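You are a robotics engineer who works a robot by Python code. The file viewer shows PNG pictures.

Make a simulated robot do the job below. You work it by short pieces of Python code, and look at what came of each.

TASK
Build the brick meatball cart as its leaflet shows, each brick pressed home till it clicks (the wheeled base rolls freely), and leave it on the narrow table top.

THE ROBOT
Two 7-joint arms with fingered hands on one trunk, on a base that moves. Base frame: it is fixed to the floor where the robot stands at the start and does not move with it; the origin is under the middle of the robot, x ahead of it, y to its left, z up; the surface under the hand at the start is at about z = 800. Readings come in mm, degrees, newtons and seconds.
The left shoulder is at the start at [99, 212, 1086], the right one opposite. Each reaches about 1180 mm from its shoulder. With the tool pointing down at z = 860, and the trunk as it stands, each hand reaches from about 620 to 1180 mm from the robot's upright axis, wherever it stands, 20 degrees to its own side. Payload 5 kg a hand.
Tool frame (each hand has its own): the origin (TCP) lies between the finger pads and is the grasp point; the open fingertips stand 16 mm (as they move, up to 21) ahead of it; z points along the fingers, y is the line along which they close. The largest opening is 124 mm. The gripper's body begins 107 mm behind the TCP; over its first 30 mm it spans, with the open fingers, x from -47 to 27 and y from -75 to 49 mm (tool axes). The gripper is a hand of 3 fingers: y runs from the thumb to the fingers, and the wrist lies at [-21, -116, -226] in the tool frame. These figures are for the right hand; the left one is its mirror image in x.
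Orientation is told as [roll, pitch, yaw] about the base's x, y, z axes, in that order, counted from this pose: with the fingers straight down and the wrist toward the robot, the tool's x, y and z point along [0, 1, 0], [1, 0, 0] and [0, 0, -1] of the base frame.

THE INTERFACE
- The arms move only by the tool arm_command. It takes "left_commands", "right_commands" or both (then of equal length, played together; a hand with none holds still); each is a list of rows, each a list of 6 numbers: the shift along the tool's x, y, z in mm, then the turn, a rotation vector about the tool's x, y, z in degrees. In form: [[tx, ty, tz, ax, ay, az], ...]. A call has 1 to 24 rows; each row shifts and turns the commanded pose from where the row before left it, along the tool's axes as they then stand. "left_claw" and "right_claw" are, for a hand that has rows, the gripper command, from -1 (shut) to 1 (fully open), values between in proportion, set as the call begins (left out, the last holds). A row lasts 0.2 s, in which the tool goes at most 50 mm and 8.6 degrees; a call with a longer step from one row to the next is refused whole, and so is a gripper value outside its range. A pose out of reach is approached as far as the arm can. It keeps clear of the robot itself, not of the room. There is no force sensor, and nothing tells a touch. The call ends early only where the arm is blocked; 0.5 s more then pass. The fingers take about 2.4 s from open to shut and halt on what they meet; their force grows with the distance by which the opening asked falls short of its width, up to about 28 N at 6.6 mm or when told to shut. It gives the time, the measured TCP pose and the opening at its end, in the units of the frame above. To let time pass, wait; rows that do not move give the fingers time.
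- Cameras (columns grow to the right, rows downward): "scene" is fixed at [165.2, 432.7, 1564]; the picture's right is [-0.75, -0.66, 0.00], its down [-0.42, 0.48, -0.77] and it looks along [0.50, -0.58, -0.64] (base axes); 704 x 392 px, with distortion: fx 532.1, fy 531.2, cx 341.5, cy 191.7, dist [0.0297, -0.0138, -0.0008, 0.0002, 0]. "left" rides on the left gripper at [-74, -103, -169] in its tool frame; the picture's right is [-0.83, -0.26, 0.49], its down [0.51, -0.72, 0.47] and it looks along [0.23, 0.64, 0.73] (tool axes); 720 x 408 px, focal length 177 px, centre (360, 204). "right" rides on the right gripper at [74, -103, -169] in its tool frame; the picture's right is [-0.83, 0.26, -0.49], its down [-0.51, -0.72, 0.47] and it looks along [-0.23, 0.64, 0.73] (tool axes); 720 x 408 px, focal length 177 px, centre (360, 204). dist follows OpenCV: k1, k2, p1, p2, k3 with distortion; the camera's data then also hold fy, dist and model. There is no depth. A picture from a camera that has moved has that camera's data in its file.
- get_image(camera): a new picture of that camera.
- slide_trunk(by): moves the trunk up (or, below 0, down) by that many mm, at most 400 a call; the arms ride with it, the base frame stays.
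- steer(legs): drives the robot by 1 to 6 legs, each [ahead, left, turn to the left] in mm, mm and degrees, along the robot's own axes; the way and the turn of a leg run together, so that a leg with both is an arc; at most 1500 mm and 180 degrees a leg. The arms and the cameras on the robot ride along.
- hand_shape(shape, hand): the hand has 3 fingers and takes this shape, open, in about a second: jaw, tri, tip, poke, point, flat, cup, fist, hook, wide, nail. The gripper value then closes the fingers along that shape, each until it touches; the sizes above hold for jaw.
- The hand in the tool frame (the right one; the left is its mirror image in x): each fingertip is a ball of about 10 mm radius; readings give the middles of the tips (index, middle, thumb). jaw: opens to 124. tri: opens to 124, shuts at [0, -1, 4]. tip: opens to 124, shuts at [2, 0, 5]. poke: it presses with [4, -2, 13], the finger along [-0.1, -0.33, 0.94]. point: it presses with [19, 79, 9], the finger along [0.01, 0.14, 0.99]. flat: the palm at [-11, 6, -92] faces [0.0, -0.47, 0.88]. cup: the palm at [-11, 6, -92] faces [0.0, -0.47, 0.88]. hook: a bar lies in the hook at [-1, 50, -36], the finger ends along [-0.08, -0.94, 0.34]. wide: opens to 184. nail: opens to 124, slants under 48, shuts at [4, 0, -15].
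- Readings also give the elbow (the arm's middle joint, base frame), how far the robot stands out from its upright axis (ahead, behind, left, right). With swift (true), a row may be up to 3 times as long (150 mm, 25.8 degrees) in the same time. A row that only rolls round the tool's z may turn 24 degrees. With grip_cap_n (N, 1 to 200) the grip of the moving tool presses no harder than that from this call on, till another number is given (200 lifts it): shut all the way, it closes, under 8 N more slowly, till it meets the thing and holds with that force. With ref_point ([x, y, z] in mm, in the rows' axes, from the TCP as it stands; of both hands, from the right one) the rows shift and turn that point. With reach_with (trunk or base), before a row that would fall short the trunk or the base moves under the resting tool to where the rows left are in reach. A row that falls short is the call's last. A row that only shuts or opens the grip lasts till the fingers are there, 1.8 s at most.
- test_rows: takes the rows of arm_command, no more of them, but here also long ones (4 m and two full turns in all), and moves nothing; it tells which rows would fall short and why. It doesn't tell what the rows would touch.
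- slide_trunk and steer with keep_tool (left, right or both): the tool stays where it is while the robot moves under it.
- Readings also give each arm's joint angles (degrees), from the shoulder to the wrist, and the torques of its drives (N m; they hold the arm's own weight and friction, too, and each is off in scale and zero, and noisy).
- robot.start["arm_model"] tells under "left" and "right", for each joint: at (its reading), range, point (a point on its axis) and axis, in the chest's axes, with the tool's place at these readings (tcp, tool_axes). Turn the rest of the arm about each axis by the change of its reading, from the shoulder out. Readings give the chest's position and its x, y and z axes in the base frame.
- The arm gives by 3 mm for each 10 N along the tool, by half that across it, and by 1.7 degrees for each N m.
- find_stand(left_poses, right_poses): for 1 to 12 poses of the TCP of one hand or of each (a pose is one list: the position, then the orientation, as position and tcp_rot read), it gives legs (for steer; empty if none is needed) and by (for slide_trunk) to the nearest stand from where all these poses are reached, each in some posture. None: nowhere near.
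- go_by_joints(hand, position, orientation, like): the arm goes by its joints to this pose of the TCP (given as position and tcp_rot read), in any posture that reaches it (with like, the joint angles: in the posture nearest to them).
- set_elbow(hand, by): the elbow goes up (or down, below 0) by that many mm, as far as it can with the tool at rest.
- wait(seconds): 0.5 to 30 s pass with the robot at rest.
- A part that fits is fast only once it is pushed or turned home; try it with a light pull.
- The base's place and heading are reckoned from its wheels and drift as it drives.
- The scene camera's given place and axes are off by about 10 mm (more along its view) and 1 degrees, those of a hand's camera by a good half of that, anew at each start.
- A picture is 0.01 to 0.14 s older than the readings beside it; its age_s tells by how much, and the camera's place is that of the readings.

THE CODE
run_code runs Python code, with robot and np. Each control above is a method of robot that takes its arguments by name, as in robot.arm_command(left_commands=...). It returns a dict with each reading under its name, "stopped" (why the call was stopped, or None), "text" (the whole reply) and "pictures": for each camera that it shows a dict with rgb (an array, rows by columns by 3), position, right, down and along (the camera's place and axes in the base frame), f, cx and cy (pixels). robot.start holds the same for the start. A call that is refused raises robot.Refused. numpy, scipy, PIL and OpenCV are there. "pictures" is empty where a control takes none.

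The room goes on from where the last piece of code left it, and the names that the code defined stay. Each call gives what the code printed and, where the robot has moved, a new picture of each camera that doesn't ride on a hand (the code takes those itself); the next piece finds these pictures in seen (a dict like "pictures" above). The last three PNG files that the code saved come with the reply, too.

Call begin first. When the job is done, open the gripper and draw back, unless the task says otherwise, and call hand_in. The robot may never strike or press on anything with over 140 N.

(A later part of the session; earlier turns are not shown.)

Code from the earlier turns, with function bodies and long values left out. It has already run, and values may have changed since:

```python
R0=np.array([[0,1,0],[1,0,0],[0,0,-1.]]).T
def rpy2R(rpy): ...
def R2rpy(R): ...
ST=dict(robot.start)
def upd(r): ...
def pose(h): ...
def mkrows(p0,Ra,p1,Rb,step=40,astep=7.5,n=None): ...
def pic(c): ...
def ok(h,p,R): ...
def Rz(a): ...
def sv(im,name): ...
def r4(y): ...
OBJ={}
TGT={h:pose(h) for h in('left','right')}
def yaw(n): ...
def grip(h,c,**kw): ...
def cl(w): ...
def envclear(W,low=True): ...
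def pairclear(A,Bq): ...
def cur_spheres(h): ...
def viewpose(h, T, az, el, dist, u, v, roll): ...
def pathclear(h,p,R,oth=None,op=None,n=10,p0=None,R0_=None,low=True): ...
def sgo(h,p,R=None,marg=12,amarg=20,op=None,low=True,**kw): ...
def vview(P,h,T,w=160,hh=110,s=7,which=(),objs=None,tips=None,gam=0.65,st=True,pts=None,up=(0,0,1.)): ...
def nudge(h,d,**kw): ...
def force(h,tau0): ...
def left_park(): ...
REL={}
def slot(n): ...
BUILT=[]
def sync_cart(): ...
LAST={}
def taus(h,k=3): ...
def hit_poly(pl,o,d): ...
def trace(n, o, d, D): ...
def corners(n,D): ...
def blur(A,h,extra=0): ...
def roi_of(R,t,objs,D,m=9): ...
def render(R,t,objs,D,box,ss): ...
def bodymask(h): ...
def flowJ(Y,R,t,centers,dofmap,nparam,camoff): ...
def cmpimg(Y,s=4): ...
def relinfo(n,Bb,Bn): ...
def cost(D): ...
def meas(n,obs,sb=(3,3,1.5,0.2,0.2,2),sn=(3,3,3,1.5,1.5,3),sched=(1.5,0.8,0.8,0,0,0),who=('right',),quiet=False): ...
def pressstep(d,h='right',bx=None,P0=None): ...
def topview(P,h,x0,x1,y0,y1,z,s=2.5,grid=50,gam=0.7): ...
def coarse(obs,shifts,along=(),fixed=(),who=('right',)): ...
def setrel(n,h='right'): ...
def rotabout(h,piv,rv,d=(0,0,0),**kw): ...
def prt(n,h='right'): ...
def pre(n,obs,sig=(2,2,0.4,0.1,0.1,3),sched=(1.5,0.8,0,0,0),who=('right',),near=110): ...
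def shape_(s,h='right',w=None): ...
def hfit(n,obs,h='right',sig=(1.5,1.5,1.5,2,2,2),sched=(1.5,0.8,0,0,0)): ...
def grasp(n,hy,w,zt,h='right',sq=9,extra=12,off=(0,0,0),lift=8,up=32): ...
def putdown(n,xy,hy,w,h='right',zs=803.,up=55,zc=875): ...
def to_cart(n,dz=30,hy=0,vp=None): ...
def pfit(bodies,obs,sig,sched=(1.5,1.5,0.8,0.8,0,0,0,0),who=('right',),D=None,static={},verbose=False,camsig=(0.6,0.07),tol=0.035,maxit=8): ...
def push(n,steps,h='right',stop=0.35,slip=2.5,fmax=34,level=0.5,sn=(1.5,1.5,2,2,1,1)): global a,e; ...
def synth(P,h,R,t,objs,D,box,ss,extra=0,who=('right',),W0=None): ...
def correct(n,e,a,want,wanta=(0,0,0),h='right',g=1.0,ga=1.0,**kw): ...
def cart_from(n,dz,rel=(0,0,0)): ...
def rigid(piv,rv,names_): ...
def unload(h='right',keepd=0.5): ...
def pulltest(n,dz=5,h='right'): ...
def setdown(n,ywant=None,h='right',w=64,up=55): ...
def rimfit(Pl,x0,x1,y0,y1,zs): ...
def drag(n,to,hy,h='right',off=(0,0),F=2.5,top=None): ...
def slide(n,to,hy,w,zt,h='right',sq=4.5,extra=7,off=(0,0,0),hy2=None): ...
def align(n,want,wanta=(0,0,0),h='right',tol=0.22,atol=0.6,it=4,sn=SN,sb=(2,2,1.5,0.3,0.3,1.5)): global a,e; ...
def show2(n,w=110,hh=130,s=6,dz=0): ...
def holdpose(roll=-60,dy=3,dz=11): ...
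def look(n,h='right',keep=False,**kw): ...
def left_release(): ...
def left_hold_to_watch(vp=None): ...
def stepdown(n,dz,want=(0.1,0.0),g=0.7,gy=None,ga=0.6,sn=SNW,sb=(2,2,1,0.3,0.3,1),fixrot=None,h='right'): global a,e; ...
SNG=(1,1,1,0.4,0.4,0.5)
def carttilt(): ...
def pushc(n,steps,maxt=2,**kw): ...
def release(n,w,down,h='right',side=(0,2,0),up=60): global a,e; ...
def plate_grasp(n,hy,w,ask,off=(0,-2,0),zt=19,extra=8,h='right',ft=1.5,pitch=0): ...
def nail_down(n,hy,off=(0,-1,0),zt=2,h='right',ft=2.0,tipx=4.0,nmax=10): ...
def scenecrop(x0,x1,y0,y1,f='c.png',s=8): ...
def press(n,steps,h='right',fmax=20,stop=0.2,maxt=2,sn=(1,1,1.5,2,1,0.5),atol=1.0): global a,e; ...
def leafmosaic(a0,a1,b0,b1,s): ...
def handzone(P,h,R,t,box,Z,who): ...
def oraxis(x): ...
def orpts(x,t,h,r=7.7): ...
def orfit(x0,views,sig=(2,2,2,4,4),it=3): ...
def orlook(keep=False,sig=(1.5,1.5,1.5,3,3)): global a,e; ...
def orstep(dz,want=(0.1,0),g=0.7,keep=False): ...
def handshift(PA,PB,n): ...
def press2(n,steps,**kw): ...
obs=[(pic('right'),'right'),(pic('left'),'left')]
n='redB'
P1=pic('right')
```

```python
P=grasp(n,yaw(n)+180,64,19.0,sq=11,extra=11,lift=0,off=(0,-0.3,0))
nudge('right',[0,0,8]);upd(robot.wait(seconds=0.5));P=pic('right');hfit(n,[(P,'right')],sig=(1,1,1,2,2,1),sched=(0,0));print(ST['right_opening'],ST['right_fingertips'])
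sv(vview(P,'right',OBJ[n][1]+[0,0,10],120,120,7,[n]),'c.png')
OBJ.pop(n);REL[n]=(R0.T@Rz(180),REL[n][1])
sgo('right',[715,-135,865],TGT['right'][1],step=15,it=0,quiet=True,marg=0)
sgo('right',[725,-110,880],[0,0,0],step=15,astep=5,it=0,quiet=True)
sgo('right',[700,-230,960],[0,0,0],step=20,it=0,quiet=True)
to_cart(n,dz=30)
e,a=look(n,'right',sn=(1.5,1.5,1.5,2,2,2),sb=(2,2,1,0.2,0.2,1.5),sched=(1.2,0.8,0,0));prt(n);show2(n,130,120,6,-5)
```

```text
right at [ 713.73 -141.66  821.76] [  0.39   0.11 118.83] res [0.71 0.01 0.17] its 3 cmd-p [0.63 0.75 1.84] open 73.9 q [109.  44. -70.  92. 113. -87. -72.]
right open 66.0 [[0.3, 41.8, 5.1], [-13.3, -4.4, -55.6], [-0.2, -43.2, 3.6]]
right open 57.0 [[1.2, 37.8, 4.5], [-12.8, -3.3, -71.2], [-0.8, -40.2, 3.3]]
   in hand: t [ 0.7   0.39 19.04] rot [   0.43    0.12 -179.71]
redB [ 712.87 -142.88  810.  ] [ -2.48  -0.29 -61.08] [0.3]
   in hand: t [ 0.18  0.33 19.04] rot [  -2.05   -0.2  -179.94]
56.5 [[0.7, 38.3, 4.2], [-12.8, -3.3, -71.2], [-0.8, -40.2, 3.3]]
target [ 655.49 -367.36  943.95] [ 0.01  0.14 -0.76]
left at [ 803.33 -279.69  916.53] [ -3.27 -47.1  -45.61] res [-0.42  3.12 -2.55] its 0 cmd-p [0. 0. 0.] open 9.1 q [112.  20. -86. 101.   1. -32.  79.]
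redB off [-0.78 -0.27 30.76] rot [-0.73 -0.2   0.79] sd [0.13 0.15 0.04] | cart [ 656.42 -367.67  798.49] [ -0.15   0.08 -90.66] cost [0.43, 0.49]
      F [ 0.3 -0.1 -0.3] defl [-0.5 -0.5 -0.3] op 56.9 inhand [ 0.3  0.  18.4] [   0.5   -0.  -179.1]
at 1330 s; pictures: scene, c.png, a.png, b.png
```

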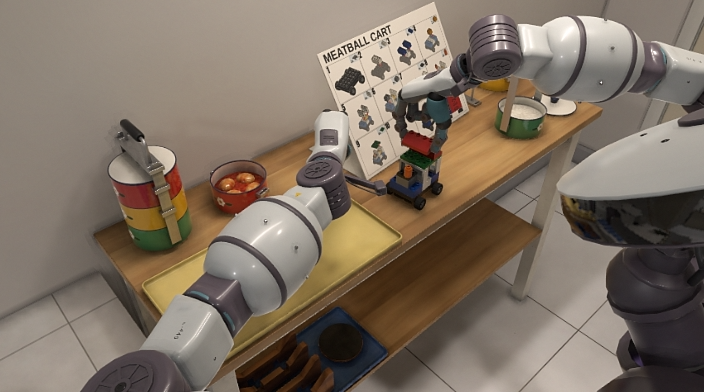

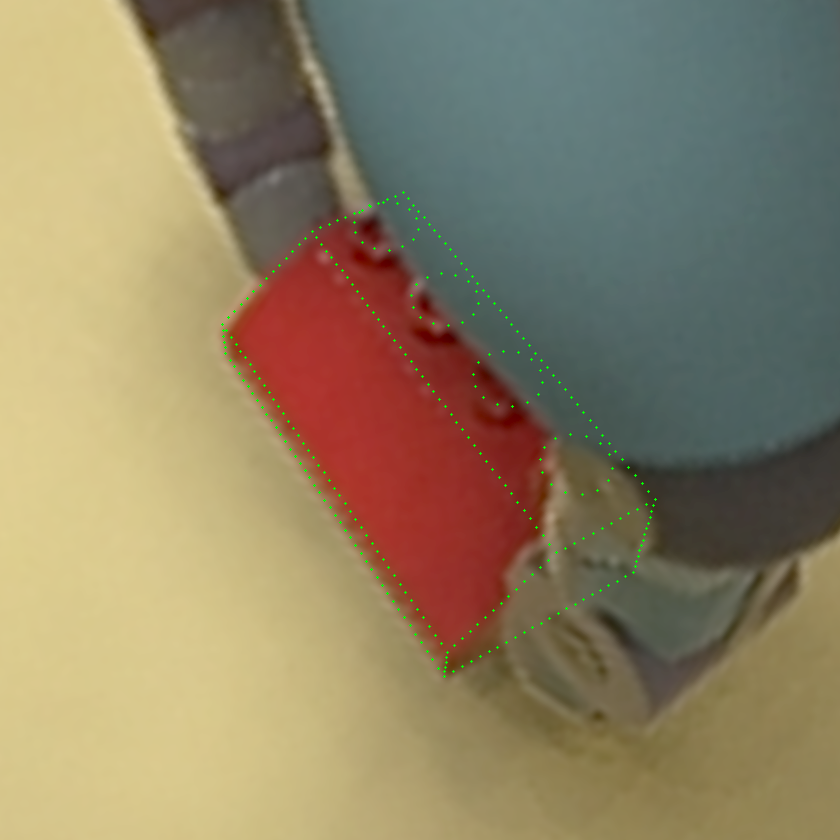

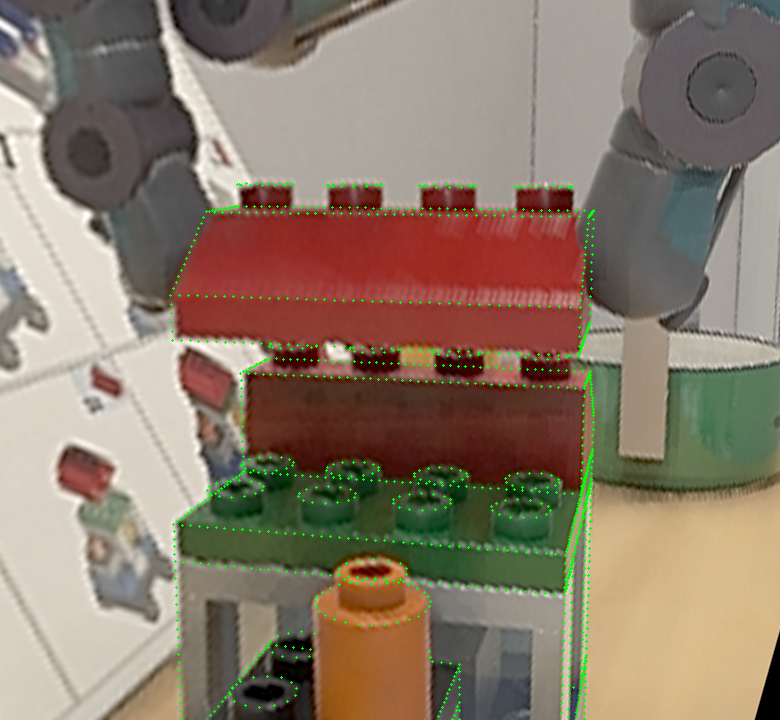

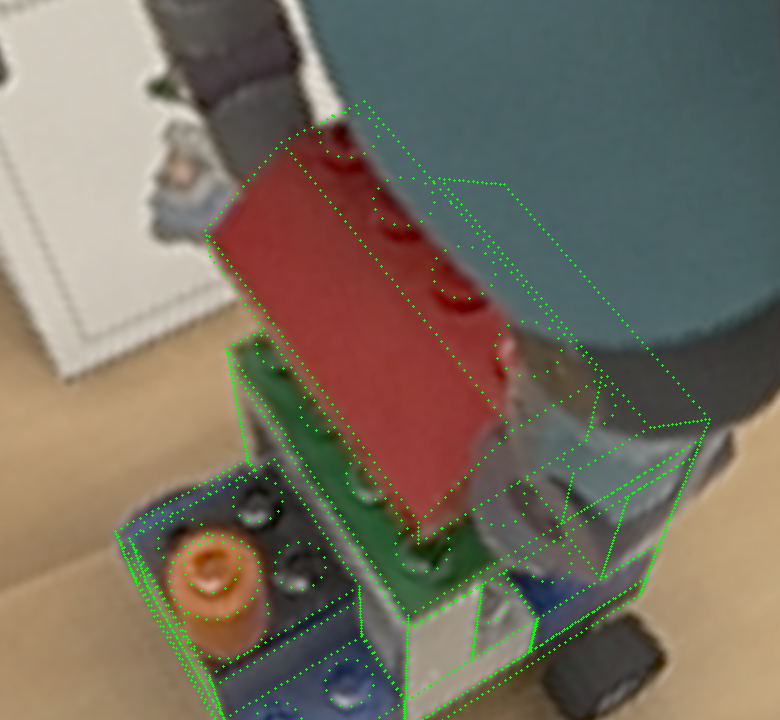

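```python
correct(n,e,a,(0.1,2.2,27),step=4);nudge('right',[0,0,-18],step=5)
e,a=look(n,'right',sn=SNG,sb=(2,2,1,0.3,0.3,1),sched=(1.2,0.8,0));tau0=taus('right');prt(n)
stepdown(n,e[2]-6.3,sn=SNG,want=(0.0,0.2))
for i in range(6):
    stepdown(n,0.9,sn=SNG,g=0.6,want=(0.0,0.0),sb=(2,2,1,1,0.3,1))
    if e[2]<3.5 or force('right',tau0)[2]>4 or carttilt()>1: break
show2(n,110,100,7,0)
```

```text
redB off [-0.33  1.76  7.47] rot [ 0.7  -0.07 -0.62] sd [0.12 0.15 0.05] | cart [ 656.69 -367.29  798.72] [ -0.14   0.11 -90.65] cost [0.39, 0.43]
      F [-0. -0. -0.] defl [-0.5 -0.5 -1.2] op 57.0 inhand [ 0.2  0.2 18.6] [  -0.    -0.  -179.7]
redB off [-0.37  0.85  6.48] rot [ 0.98  0.02 -0.73] sd [0.11 0.14 0.05] | cart [ 656.46 -367.18  798.71] [ -0.14   0.07 -90.64] cost [0.38, 0.45]
      F [ 0.8  0.1 -0.4] defl [-1.  -0.3 -1.3] op 57.0 inhand [ 0.7 -0.  18.3] [  -0.2   -0.1 -179.8]
redB off [-0.44  1.08  6.52] rot [ 1.03 -0.1  -0.35] sd [0.12 0.14 0.05] | cart [ 656.05 -367.1   798.54] [ -0.17   0.08 -90.66] cost [0.38, 0.45]
      F [ 0.9 -0.2 -0.4] defl [-1.9  0.3 -0.8] op 57.0 inhand [ 0.8 -0.  18.3] [  -0.3   -0.1 -179.9]
redB off [0.22 0.12 5.44] rot [ 1.2   0.09 -0.19] sd [0.11 0.14 0.05] | cart [ 656.39 -367.39  798.7 ] [ -0.13   0.06 -90.64] cost [0.38, 0.49]
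      F [ 0.6 -0.3  0.2] defl [-0.8 -0.7 -0.8] op 57.0 inhand [ 0.9 -0.2 18.1] [ -0.5  -0.1 179.7]
redB off [-0.11 -0.16  4.03] rot [ 1.24  0.07 -0.11] sd [0.11 0.14 0.05] | cart [ 656.35 -367.41  798.57] [ -0.16   0.1  -90.65] cost [0.4, 0.51]
      F [0.5 0.1 0.6] defl [-1.3 -1.  -1.4] op 57.0 inhand [ 0.9 -0.  18.3] [ -0.6  -0.2 179.8]
redB off [ 0.08 -0.43  3.6 ] rot [ 1.15 -0.03 -0.28] sd [0.11 0.14 0.05] | cart [ 656.28 -366.93  798.67] [ -0.17   0.1  -90.62] cost [0.38, 0.43]
      F [0.5 0.2 1.3] defl [-1.1 -0.9 -0.8] op 57.0 inhand [ 0.9 -0.  18.2] [ -0.5  -0.1 179.7]
redB off [ 0.1 -0.4  3.6] rot [ 1.09 -0.05 -0.13] sd [0.11 0.14 0.05] | cart [ 656.37 -367.03  799.02] [ -0.17   0.08 -90.48] cost [0.41, 0.47]
      F [ 0.3 -1.   2.9] defl [-1.  -0.9  0.7] op 56.6 inhand [ 0.8  0.1 18.2] [ -0.4  -0.1 179.7]
redB off [ 0.13 -0.4   3.46] rot [ 1.14 -0.05 -0.24] sd [0.11 0.14 0.05] | cart [ 656.39 -367.05  799.15] [ -0.15   0.06 -90.4 ] cost [0.39, 0.45]
      F [0.5 0.1 4.7] defl [-0.9 -1.   1.6] op 56.6 inhand [ 0.7  0.1 18.1] [ -0.4  -0.2 179.6]
at 1336 s; pictures: scene, a.png, b.png
```

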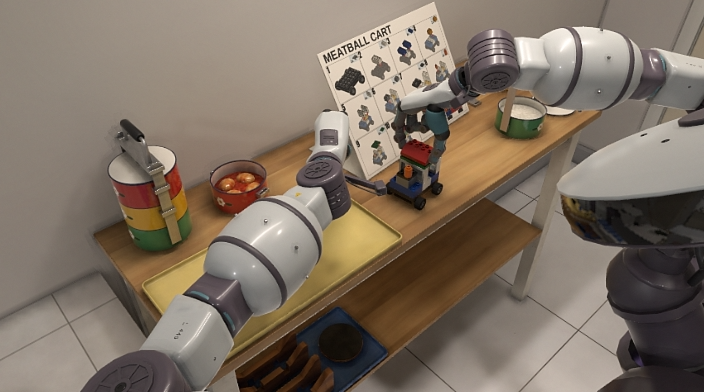

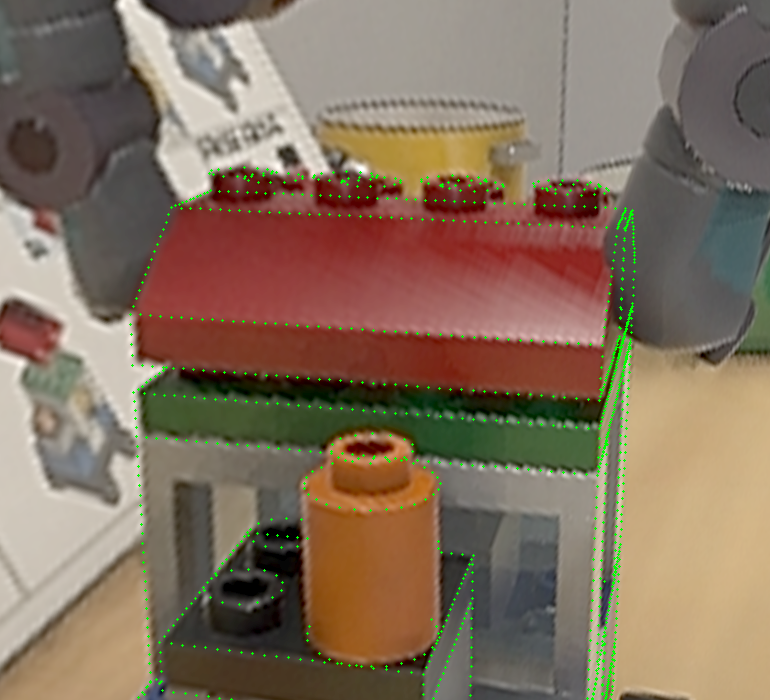

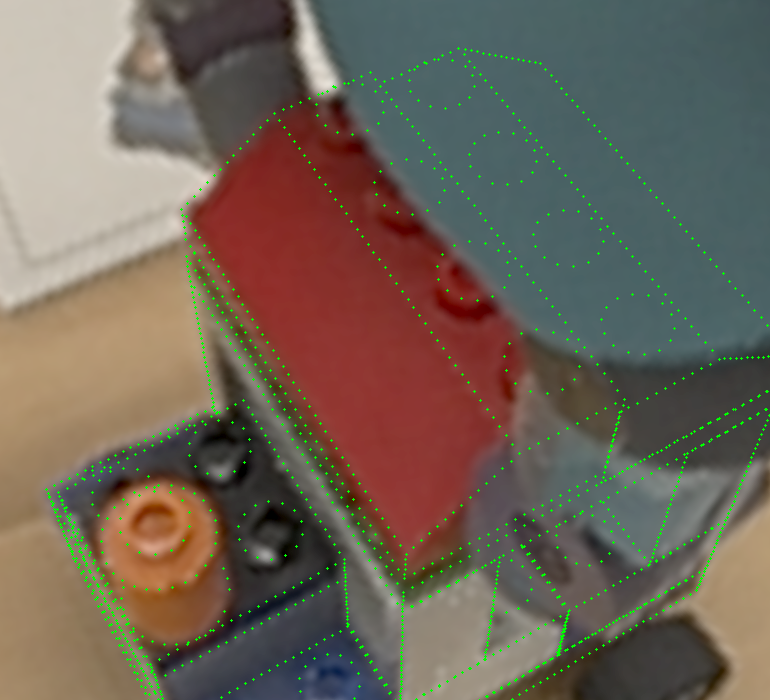

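```python
grip('right',cl(49.6))
print(press2(n,[2.5,2.5,2.5,2,2,2,1.5],fmax=28,stop=0.3,sn=(1,1,1.5,2,1.5,0.5)));show2(n,110,100,7,0)
```

```text
right open 54.7 [[0.7, 38.3, 4.2], [-12.8, -3.3, -71.2], [0.6, -39.3, 4.6]]
redB off [ 0.14 -0.64  3.46] rot [ 0.77 -0.15 -0.37] sd [0.11 0.14 0.05] | cart [ 655.92 -366.69  799.57] [ -0.19   0.1  -90.37] cost [0.39, 0.49]
      F [-1.8  0.3  8.7] defl [-1.3 -1.2  3.6] op 54.9 inhand [ 0.3  0.2 17.5] [ -0.1  -0.1 179.5]
redB off [ 0.24 -1.39  2.8 ] rot [ 0.92 -0.29 -0.06] sd [0.11 0.15 0.05] | cart [ 655.59 -365.54  799.57] [ -0.21   0.02 -90.4 ] cost [0.39, 0.48]
      F [-4.2 -0.6 15.3] defl [-1.  -0.3  5.1] op 55.7 inhand [-0.  -0.1 17.3] [ -0.1  -0.1 179.9]
redB off [ 0.39 -1.69  2.4 ] rot [ 0.7  -0.29 -0.02] sd [0.11 0.15 0.05] | cart [ 655.54 -364.56  799.37] [ -0.2    0.06 -90.34] cost [0.41, 0.48]
      F [-3.1  0.2 16.2] defl [-0.8  1.9  6.8] op 55.3 inhand [-0.9 -0.3 17.3] [  0.   -0.  179.9]
redB off [ 0.32 -1.35  2.28] rot [ 1.06 -0.32 -0.1 ] sd [0.11 0.15 0.05] | cart [ 655.75 -364.79  799.57] [ -0.2    0.03 -90.3 ] cost [0.4, 0.5]
      F [-3.8  0.3 19.2] defl [-0.1  1.3  8.7] op 55.4 inhand [-0.5 -0.7 17. ] [ -0.3  -0.1 179.9]
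redB off [ 0.4  -1.21  1.99] rot [ 2.22 -0.55 -0.29] sd [0.11 0.15 0.05] | cart [ 656.01 -364.71  799.64] [ -0.18  -0.01 -90.32] cost [0.41, 0.47]
      F [-2.7  0.4 21.6] defl [ 0.3  0.9 10. ] op 55.4 inhand [-0.1 -0.5 16.5] [ -1.4   0.1 179.7]
redB off [ 0.56 -0.17  0.28] rot [15.13  0.17  0.16] sd [0.12 0.16 0.06] | cart [ 656.07 -365.04  799.39] [ -0.17   0.05 -90.24] cost [0.41, 0.55]
      F [-0.8  0.3 20.4] defl [-0.1  1.1  9.6] op 55.3 inhand [ 0.6 -0.2 16.2] [ -14.3   -0.7 -179.7]
askew
at 1341 s; pictures: scene, a.png, b.png
```

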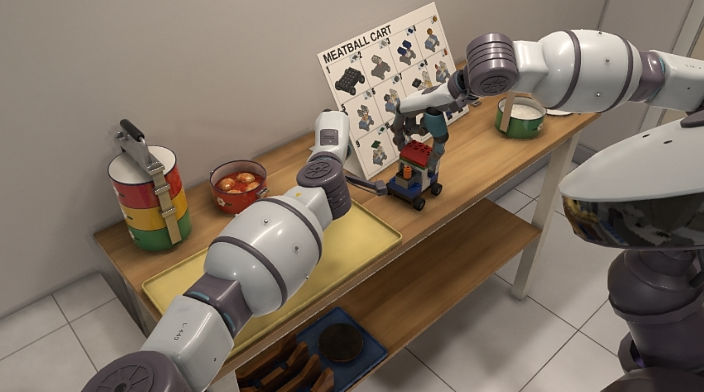

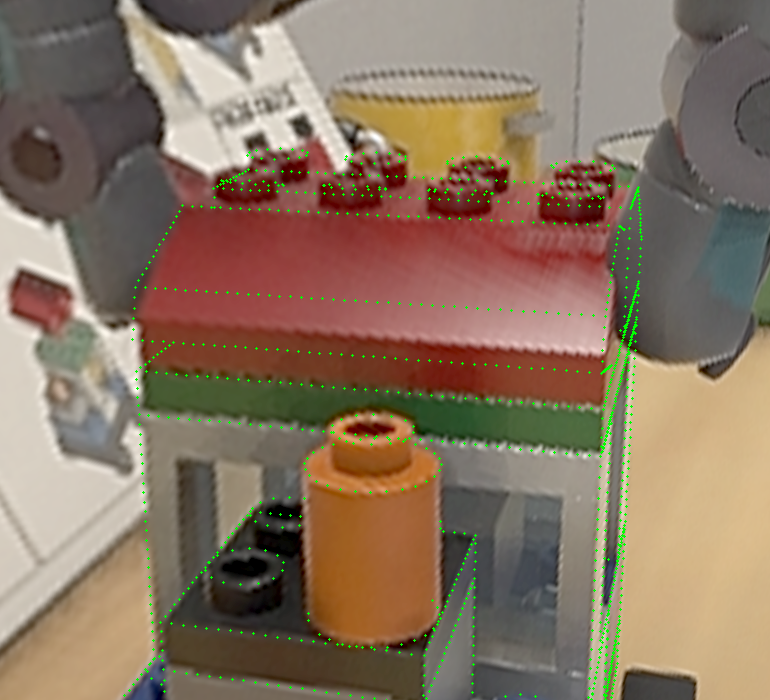

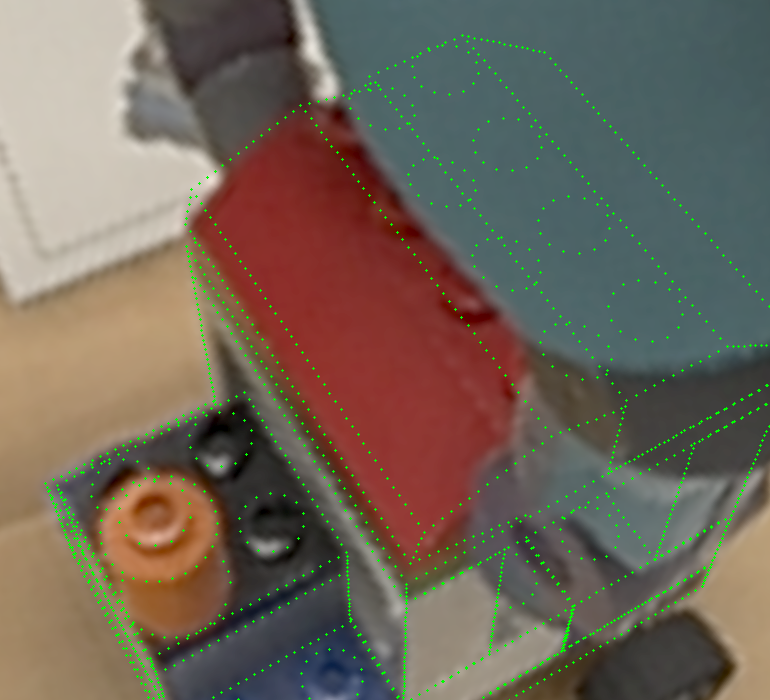

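```python
OBJ[n]=slot(n);e,a=look(n,'right',keep=True,sn=(1,1,1,1,1,0.5),sb=(2,2,1,0.5,0.3,1),sched=(0.8,0));prt(n)
print(press(n,[2,1.5],fmax=26,stop=-3,sn=(1,1,1,1,1,0.5)));unload()
e,a=pulltest(n,5);show2(n,150,150,5,-35)
```

```text
redB off [ 0.13 -0.66 -0.07] rot [ 0.47 -0.3  -0.11] sd [0.11 0.14 0.05] | cart [ 656.14 -364.86  799.18] [ -0.18   0.07 -90.22] cost [0.41, 0.48]
      F [-0.8  0.3 20.4] defl [-0.1  1.1  9.6] op 55.3 inhand [ 0.1 -0.5 16.7] [  0.3  -0.2 180. ]
redB off [ 0.33 -1.72 -0.4 ] rot [ 0.13 -0.34  0.27] sd [0.11 0.15 0.05] | cart [ 656.13 -364.47  799.18] [ -0.17   0.11 -90.26] cost [0.39, 0.51]
      F [-1.2 -0.4 24.9] defl [-0.2  1.3 11.3] op 55.7 inhand [-1.  -0.3 16.5] [   0.6   -0.2 -179.7]
redB off [ 0.19 -1.63 -0.77] rot [ 1.21 -0.43 -0.12] sd [0.12 0.14 0.06] | cart [ 656.31 -364.87  799.16] [ -0.18   0.07 -90.24] cost [0.43, 0.47]
      F [ 1.2  0.3 27. ] defl [ 0.1  0.8 11.9] op 55.9 inhand [-0.8 -0.4 16.2] [ -0.4  -0.1 179.9]
force
redB off [ 0.08 -1.58 -0.83] rot [ 1.59  0.02 -0.7 ] sd [0.11 0.15 0.06] | cart [ 654.77 -366.29  799.89] [ -0.21   0.04 -90.  ] cost [0.4, 0.51]
      F [ 1.4  0.1 -1. ] defl [-1.7 -0.5 -2.3] op 55.0 inhand [-0.4 -0.5 17.8] [ -0.9  -0.3 179.5]
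at 1344 s; pictures: scene, a.png, b.png
```

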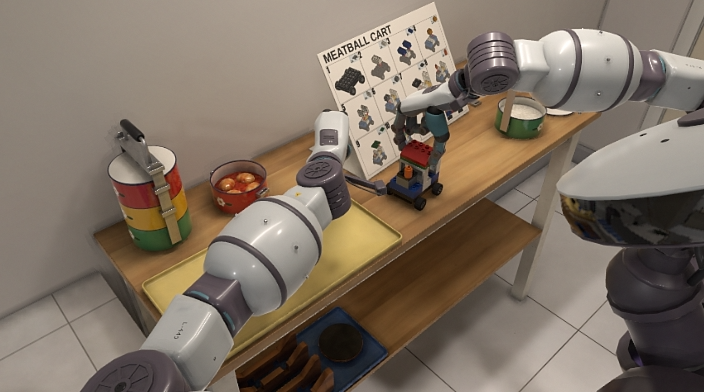

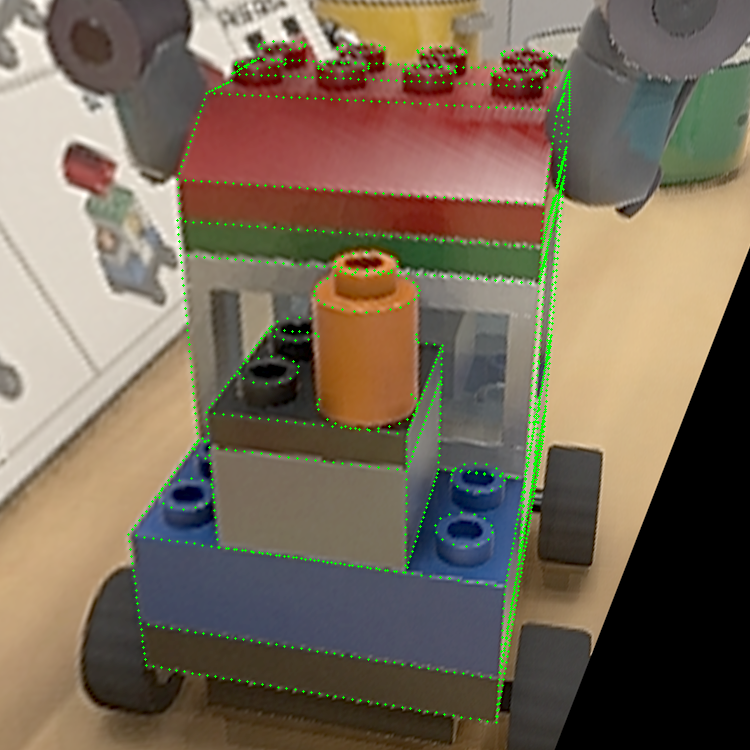

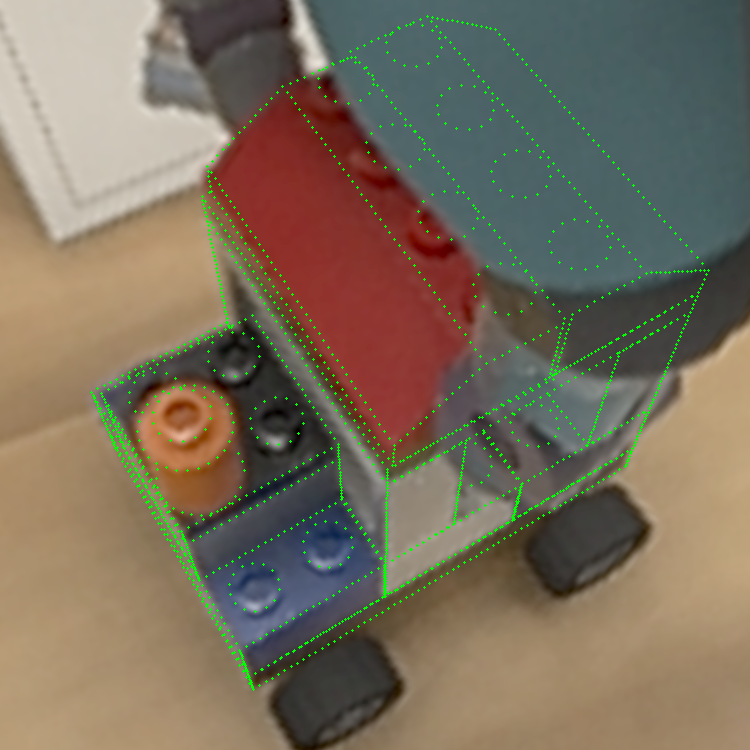

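```python
nudge('right',[0,0,3],step=3);upd(robot.wait(seconds=0.5))
OBJ['base']=(OBJ['base'][0],OBJ['base'][1]+[0,0,3]);sync_cart();BUILT.append(n)
obs=[(pic('right'),'right'),(pic('left'),'left')];meas(None,obs,sb=(2,2,2,2,1,1.5),sched=(1.5,0.8,0));print(force('right',tau0).round(1))
sv(vview(LAST['left'],'left',OBJ['base'][1]+[0,0,60],150,160,5,[]),'c.png')
dz=OBJ['base'][1][2]-799.0;nudge('right',[0,0,-dz-2.0],step=2)
print(force('right',tau0).round(1))
grip('right',cl(60));grip('right',cl(66));grip('right',cl(82));nudge('right',[0,0,60],step=8)
OBJ['base']=(Rz(yaw('base')),np.r_[OBJ['base'][1][:2],799.]);sync_cart()
obs=[(pic('right'),'right'),(pic('left'),'left')];meas(None,obs,sched=(2.5,1.5,0.8,0))
BUILT.remove(n);e,a=meas(n,obs,sn=(1,1,1,1,1,1),sb=(1,1,1,0.2,0.2,1),sched=(0.8,0,0));BUILT.append(n);show2(n,150,150,5,-35)
```

```text
cart [ 654.52 -365.32  802.69] [ -0.45   0.71 -90.02] cost [0.42, 0.46]
[-0.3  0.2 -1.2]
[-1.5  0.   3.1]
right open 59.6 [[0.0, 38.7, 5.6], [-12.9, -3.8, -66.7], [-0.2, -41.6, 3.3]]
right open 66.5 [[-0.2, 41.6, 5.0], [-13.1, -3.2, -56.4], [0.4, -44.0, 4.4]]
right open 83.5 [[0.5, 50.6, 5.1], [-13.1, -3.2, -56.4], [0.8, -51.5, 4.0]]
cart [ 654.42 -365.93  798.58] [  0.     0.1  -89.91] cost [0.47, 0.47]
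redB off [ 0.16 -0.8  -0.16] rot [ 0.1  -0.   -0.24] sd [0.1  0.13 0.04] | cart [ 654.4  -365.8   798.55] [ -0.02   0.07 -89.91] cost [0.49, 0.46]
at 1353 s; pictures: scene, c.png, a.png, b.png
```

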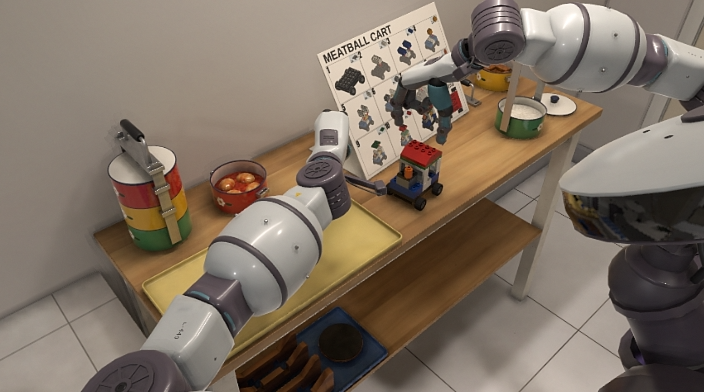

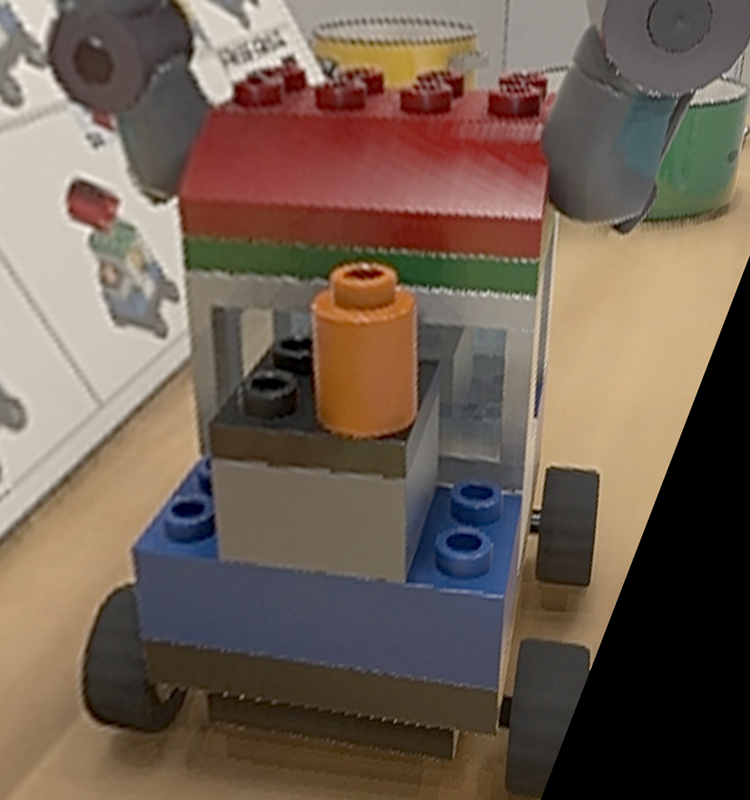

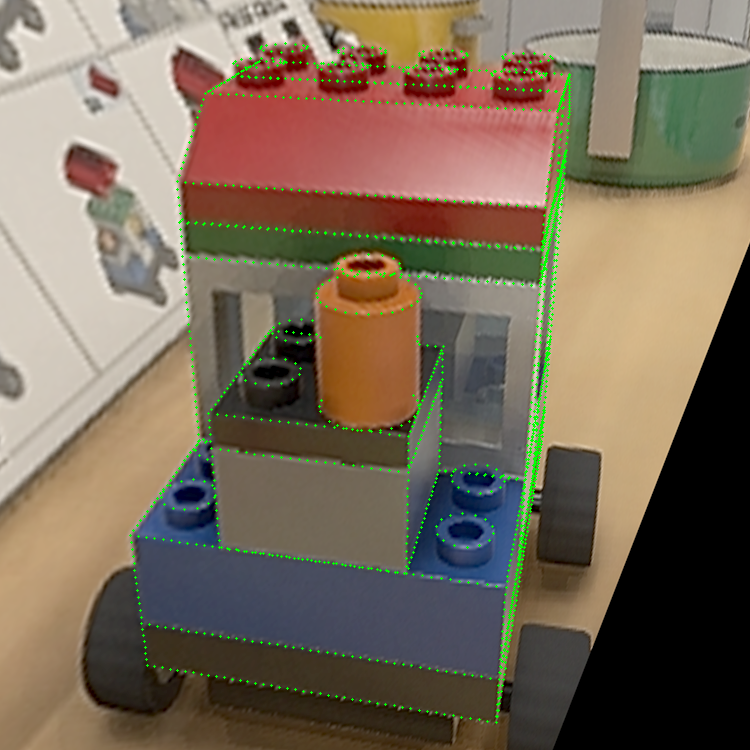

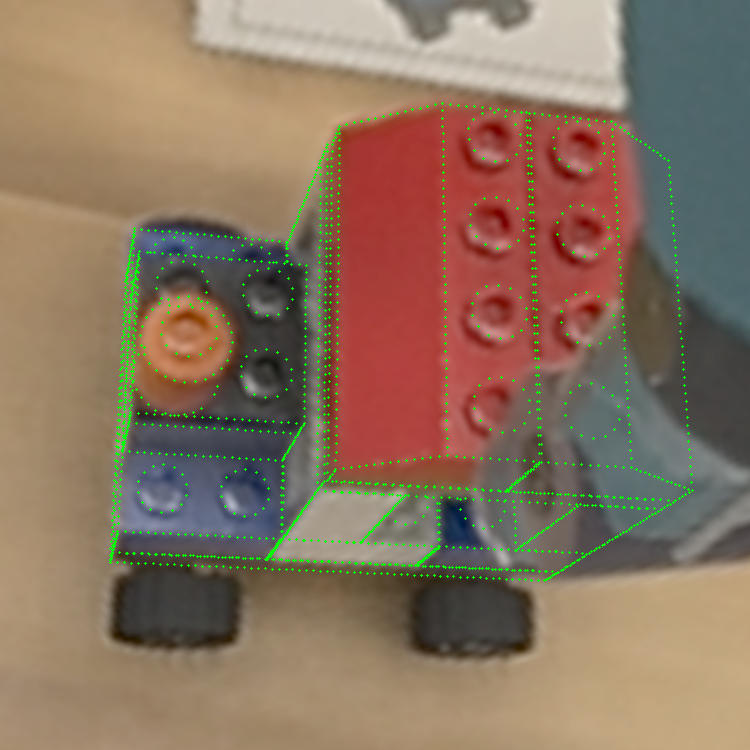

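```python
sgo('right',[650,-400,1040],[0,0,0],it=0,quiet=True)
T=OBJ['base'][1]+[0,0,70]
for az,el,roll in ((170,8,20),(160,8,20),(150,8,20),(170,8,0),(150,8,0),(140,10,20)):
    vp=viewpose('left',T,az,el,170,535,195,roll)
    try:
        t=ok('left',*vp);print(az,el,roll,vp[0].round(),R2rpy(vp[1]).round(),t,pathclear('left',vp[0],vp[1],p0=vp[0]+[0,0,1],R0_=vp[1],n=1))
    except Exception as ex: print(az,ex)
```

```text
170 8 20 [ 656. -200.  882.] [-14. -57.  30.] True {'table': 54, 'tiffin': 276, 'pot': 202, 'gpot': 340, 'leaf': 157, 'wall': 323, 'bricks': 88, 'arm': 157}
160 8 20 [ 685. -203.  882.] [-14. -57.  20.] True {'table': 54, 'tiffin': 285, 'pot': 173, 'gpot': 366, 'leaf': 138, 'wall': 295, 'bricks': 89, 'arm': 164}
150 8 20 [ 712. -210.  882.] [-14. -57.  10.] True {'table': 54, 'tiffin': 280, 'pot': 147, 'gpot': 390, 'leaf': 116, 'wall': 268, 'bricks': 89, 'arm': 166}
170 8 0 [ 647. -205.  826.] [-34. -42.  48.] True {'table': 0, 'tiffin': 275, 'pot': 209, 'gpot': 341, 'leaf': 143, 'wall': 331, 'bricks': 76, 'arm': 160}
150 8 0 [ 702. -212.  826.] [-34. -42.  28.] True {'table': 0, 'tiffin': 283, 'pot': 156, 'gpot': 390, 'leaf': 106, 'wall': 276, 'bricks': 87, 'arm': 174}
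140 10 20 [ 739. -223.  883.] [-12. -55.  -2.] True {'table': 55, 'tiffin': 271, 'pot': 128, 'gpot': 410, 'leaf': 92, 'wall': 239, 'bricks': 90, 'arm': 156}
at 1354 s; pictures: scene
```

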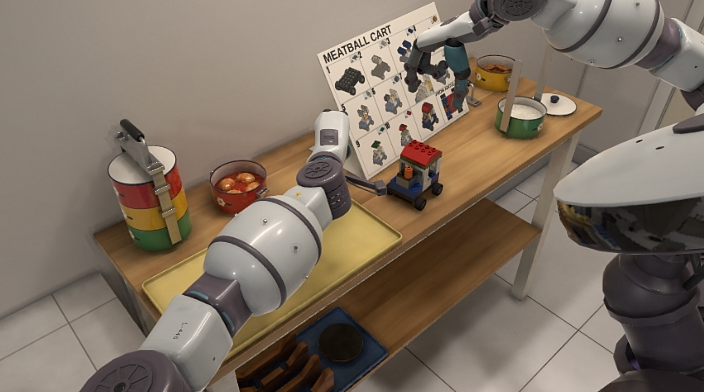

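```python
vp1=viewpose('left',T,135,12,185,535,195,20);vp2=viewpose('left',T,168,9,165,535,195,20)
sgo('left',*vp1,it=0,quiet=True);sgo('left',*vp2,it=0);print(ST['left_elbow']);upd(robot.wait(seconds=0.5))
obs=[(pic('right'),'right'),(pic('left'),'left')];meas(None,obs,sched=(1.5,0.8,0))
sv(vview(LAST['left'],'left',OBJ['base'][1]+[-20,0,62],130,135,8,[]),'a.png');sv(vview(LAST['left'],'left',OBJ['base'][1]+[-20,0,62],130,135,8,['base']+BUILT),'b.png')
```

```text
left at [ 667.81 -202.45  882.53] [-13.43 -55.77  27.43] res [ 1.16 -1.35  1.18] its 0 cmd-p [0. 0. 0.] open 9.1 q [  85.   -1.  -80.  110.  -51. -113.   74.]
[462.2, 172.3, 775.2]
cart [ 655.05 -365.71  799.18] [ -0.09   0.11 -89.88] cost [0.46, 0.39]
at 1358 s; pictures: scene, a.png, b.png
```

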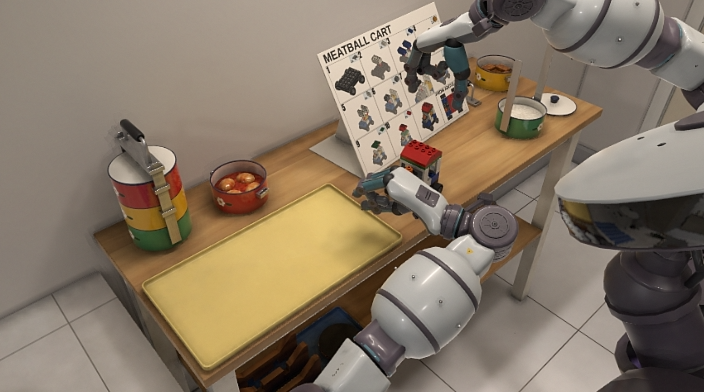

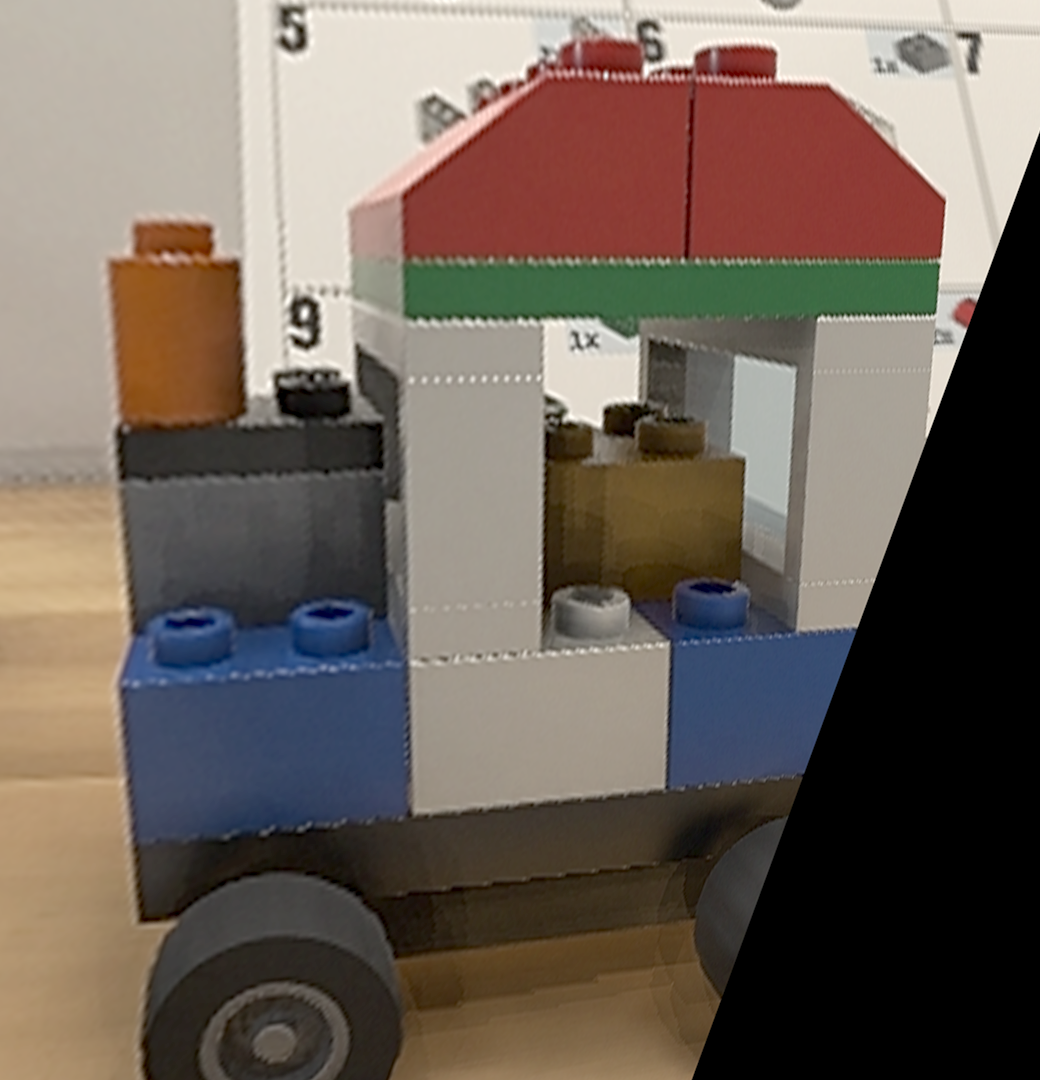

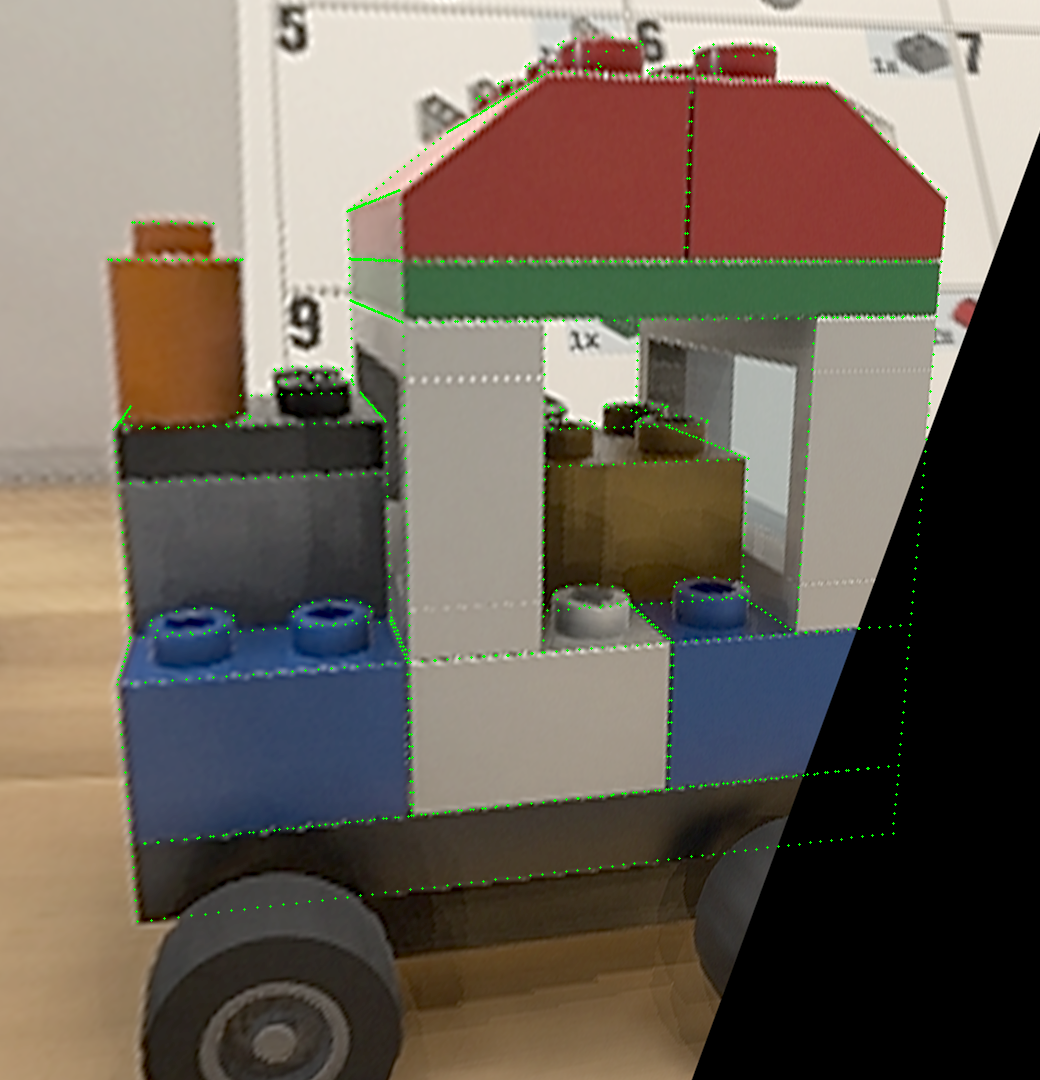

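```python
ALL=list(BUILT)
for m in ALL:
    BUILT[:]=[k for k in ALL if k!=m];OBJ[m]=slot(m)
    ee,aa=meas(m,obs,sn=(0.05,0.05,1,0.7,0.2,0.05),sb=(0.3,0.3,0.3,0.1,0.1,0.1),sched=(0,),quiet=True);print(m,'dz %.2f'%ee[2],'tilt',aa[:2]);OBJ[m]=slot(m)
BUILT[:]=ALL;sync_cart()
sgo('left',TGT['left'][0]+[-10,20,70],it=0,quiet=True)
upd(robot.set_elbow(hand='left',by=200));print(ST['left_elbow'])
sgo('left',[700,-30,1010],[-5,-40,0],it=0);print(ST['left_elbow'])
```

```text
white dz -0.32 tilt [0.49 0.05]
blueA dz -0.05 tilt [0.24 0.06]
blueB dz -0.18 tilt [-0.16 -0.12]
ochre dz -0.27 tilt [-0.1  -0.28]
winA dz 0.20 tilt [0.15 0.16]
winB dz 0.25 tilt [0.51 0.07]
grey dz 0.43 tilt [-0.31  0.01]
black dz 0.08 tilt [0.37 0.06]
orange dz 0.04 tilt [0.47 0.06]
green dz -0.08 tilt [ 0.02 -0.06]
redA dz -0.06 tilt [0.44 0.25]
redB dz 0.02 tilt [-0.4  -0.14]
[470.3, 166.5, 790.1]
STOPPED: stopped in row 5 (left hand): the arm was blocked; the commanded pose is now the measured one
t: 1361.1
left_position: [686.5, -89.6, 988.5]
left_tcp_rot: [-6.7, -46.5, 9.2]
left_opening: 9.1
left_shape: tip
left_fingertips: [[-2.9, 15.1, 4.0], [13.3, -3.2, -55.8], [-0.3, -16.0, 4.5]]
left_joint angles: [80.7, 7.9, -55.3, 130.5, -30.2, -102.0, 50.5]
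left_joint torques: [34.17, 0.8, 9.59, 9.66, -1.21, 2.08, -0.5]
left_elbow: [451.3, 244.8, 760.0]
right_position: [648.3, -397.0, 1038.4]
right_tcp_rot: [0.1, 0.0, -0.2]
right_opening: 83.4
right_shape: tip
right_fingertips: [[0.5, 50.6, 5.1], [-13.1, -3.2, -56.4], [0.8, -51.5, 4.0]]
right_joint angles: [120.6, 79.5, -59.5, 121.5, 77.9, -84.0, 40.8]
right_joint torques: [29.08, 1.94, 14.09, -0.65, -0.76, 0.69, 0.13]
right_elbow: [217.3, -674.7, 1093.6]
left joints allow a turn about the tool's z of: [300.0, -60.0]
trunk travel left (down, up): [-275.0, 288.0]
robot x, y, heading: [-0.7, 1.5, -0.1]
stands out: [720.0, 298.0, 343.0, 763.0]
chest position: [82.5, -1.3, 1099.3]
chest axes: [[0.8078, 0.0004, -0.5894], [0.0002, 1.0, 0.001], [0.5894, -0.0009, 0.8078]]
stopped in row 5 (left hand): the arm was blocked; the commanded pose is now the measured one
Traceback (most recent call last):
  File "code30", line 6, in sgo
    return go(h,p,R,**kw)
  File "code26", line 21, in go
    return goto(h,p,R,**kw)
  File "code26", line 7, in goto
    move(h,p+BIAS[h][0],BIAS[h][1]@R,quiet=True,**kw);kw.pop('claw',None)
    ~~~~^^^^^^^^^^^^^^^^^^^^^^^^^^^^^^^^^^^^^^^^^^^^^
  File "code15", line 14, in move
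    resync(h);print(r['text']);raise RuntimeError('stopped')
                               ^^^^^^^^^^^^^^^^^^^^^^^^^^^^^
RuntimeError: stopped
at 1361 s; pictures: scene
```

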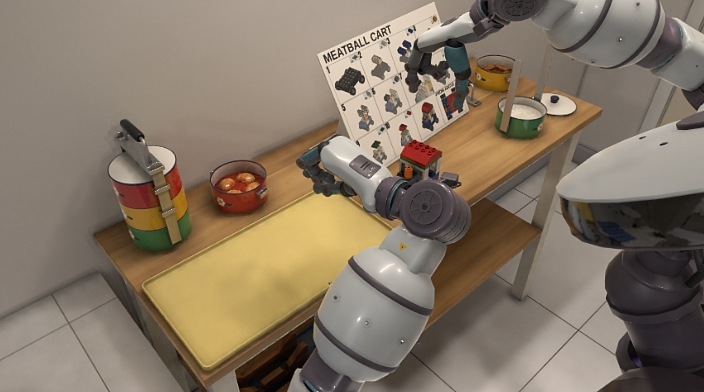

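```python
am=robot.start['arm_model']['left']
try:
    print([(j['range']) for j in am['joints']])
except Exception as ex: print(am)
upd(robot.wait(seconds=0.5));print(ST['left_joint angles'],ST['left_joint torques'],ST['left_elbow'],ST['left_position'])
W=cur_spheres('left');print(W[15:].round());print(envclear(W),pairclear(W,cur_spheres('right')))
for tgt,rp in (([760,0,1000],[-7,-46,0]),([760,100,1000],[0,-30,-20]),([700,-150,960],[-10,-52,20])):
    p0,Ra=pose('left');rows=mkrows(p0,Ra,np.array(tgt,float),rpy2R(rp));print(tgt,robot.test_rows(left_commands=rows)['text'][:400])
sv(pic('left')['rgb'],'a.png');sv(pic('right')['rgb'],'b.png')
```

```text
{'at': [107.79, 38.8, -27.49, 102.26, 51.62, -113.34, 31.86], 'range': [[-66.0, 170.0], [-23.0, 147.0], [-147.0, 147.0], [2.0, 144.0], [-164.0, 164.0], [-115.0, 115.0], [-172.0, 172.0]], 'point': [[20.0, 127.9, 0.0], [20.0, 211.7, 0.0], [126.5, 301.7, 34.2], [375.2, 498.6, 147.4], [379.6, 449.3, 284.6], [333.5, 303.8, 543.2], [386.2, 303.8, 527.3]], 'axis': [[0.0, -1.0, 0.0], [-0.3056, 0.0, 0.9522], [-0.7421, -0.6266, -0.2382], [0.6703, -0.6913, -0.2697], [0.1533, 0.4846, -0.8612], [-0.153, -0.8493, -0.5052], [-0.9571, 0.0, 0.2898]], 'slides': [False, False, False, False, False, False, False], 'tcp': [560.1, 282.4, 429.4], 'tool_axes': [[0.0001, 1.0, 0.0001], [0.8074, -0.0001, 0.59], [0.59, 0.0, -0.8074]]}
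[80.7, 7.9, -55.3, 130.5, -30.3, -102.0, 50.6] [34.42, 0.46, 10.29, 9.88, -1.15, 2.11, -0.38] [450.1, 250.7, 761.5] [686.6, -89.6, 988.6]
[[ 441.  -81. 1057.   62.]
 [ 499. -173. 1035.   22.]
 [ 489. -139. 1041.   16.]
 [ 443.  -29. 1011.   55.]
 [ 444.   31.  958.   80.]
 [ 445.   75.  918.   84.]
 [ 447.  128.  871.   65.]
 [ 448.  187.  818.   60.]
 [ 450.  249.  763.   75.]]
{'table': np.float64(76.85200982381781), 'tiffin': np.float64(228.92902270435735), 'pot': np.float64(194.44393635879848), 'gpot': np.float64(491.83188022158436), 'leaf': np.float64(258.4830404121034), 'wall': np.float64(305.33998453955815), 'bricks': np.float64(221.04459035670195)} 190.7364565213687
[760, 0, 1000] every row is in reach
left fingertips at the last pose, as now bent (base frame): [[775.0, -2.0, 1006.0], [719.0, 21.0, 1034.0], [752.0, 1.0, 985.0]]
[760, 100, 1000] every row is in reach
left fingertips at the last pose, as now bent (base frame): [[774.0, 94.0, 1002.0], [736.0, 125.0, 1045.0], [749.0, 106.0, 987.0]]
[700, -150, 960] every row is in reach
left fingertips at the last pose, as now bent (base frame): [[714.0, -148.0, 968.0], [652.0, -142.0, 989.0], [695.0, -151.0, 944.0]]
at 1362 s; pictures: scene, a.png, b.png
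```

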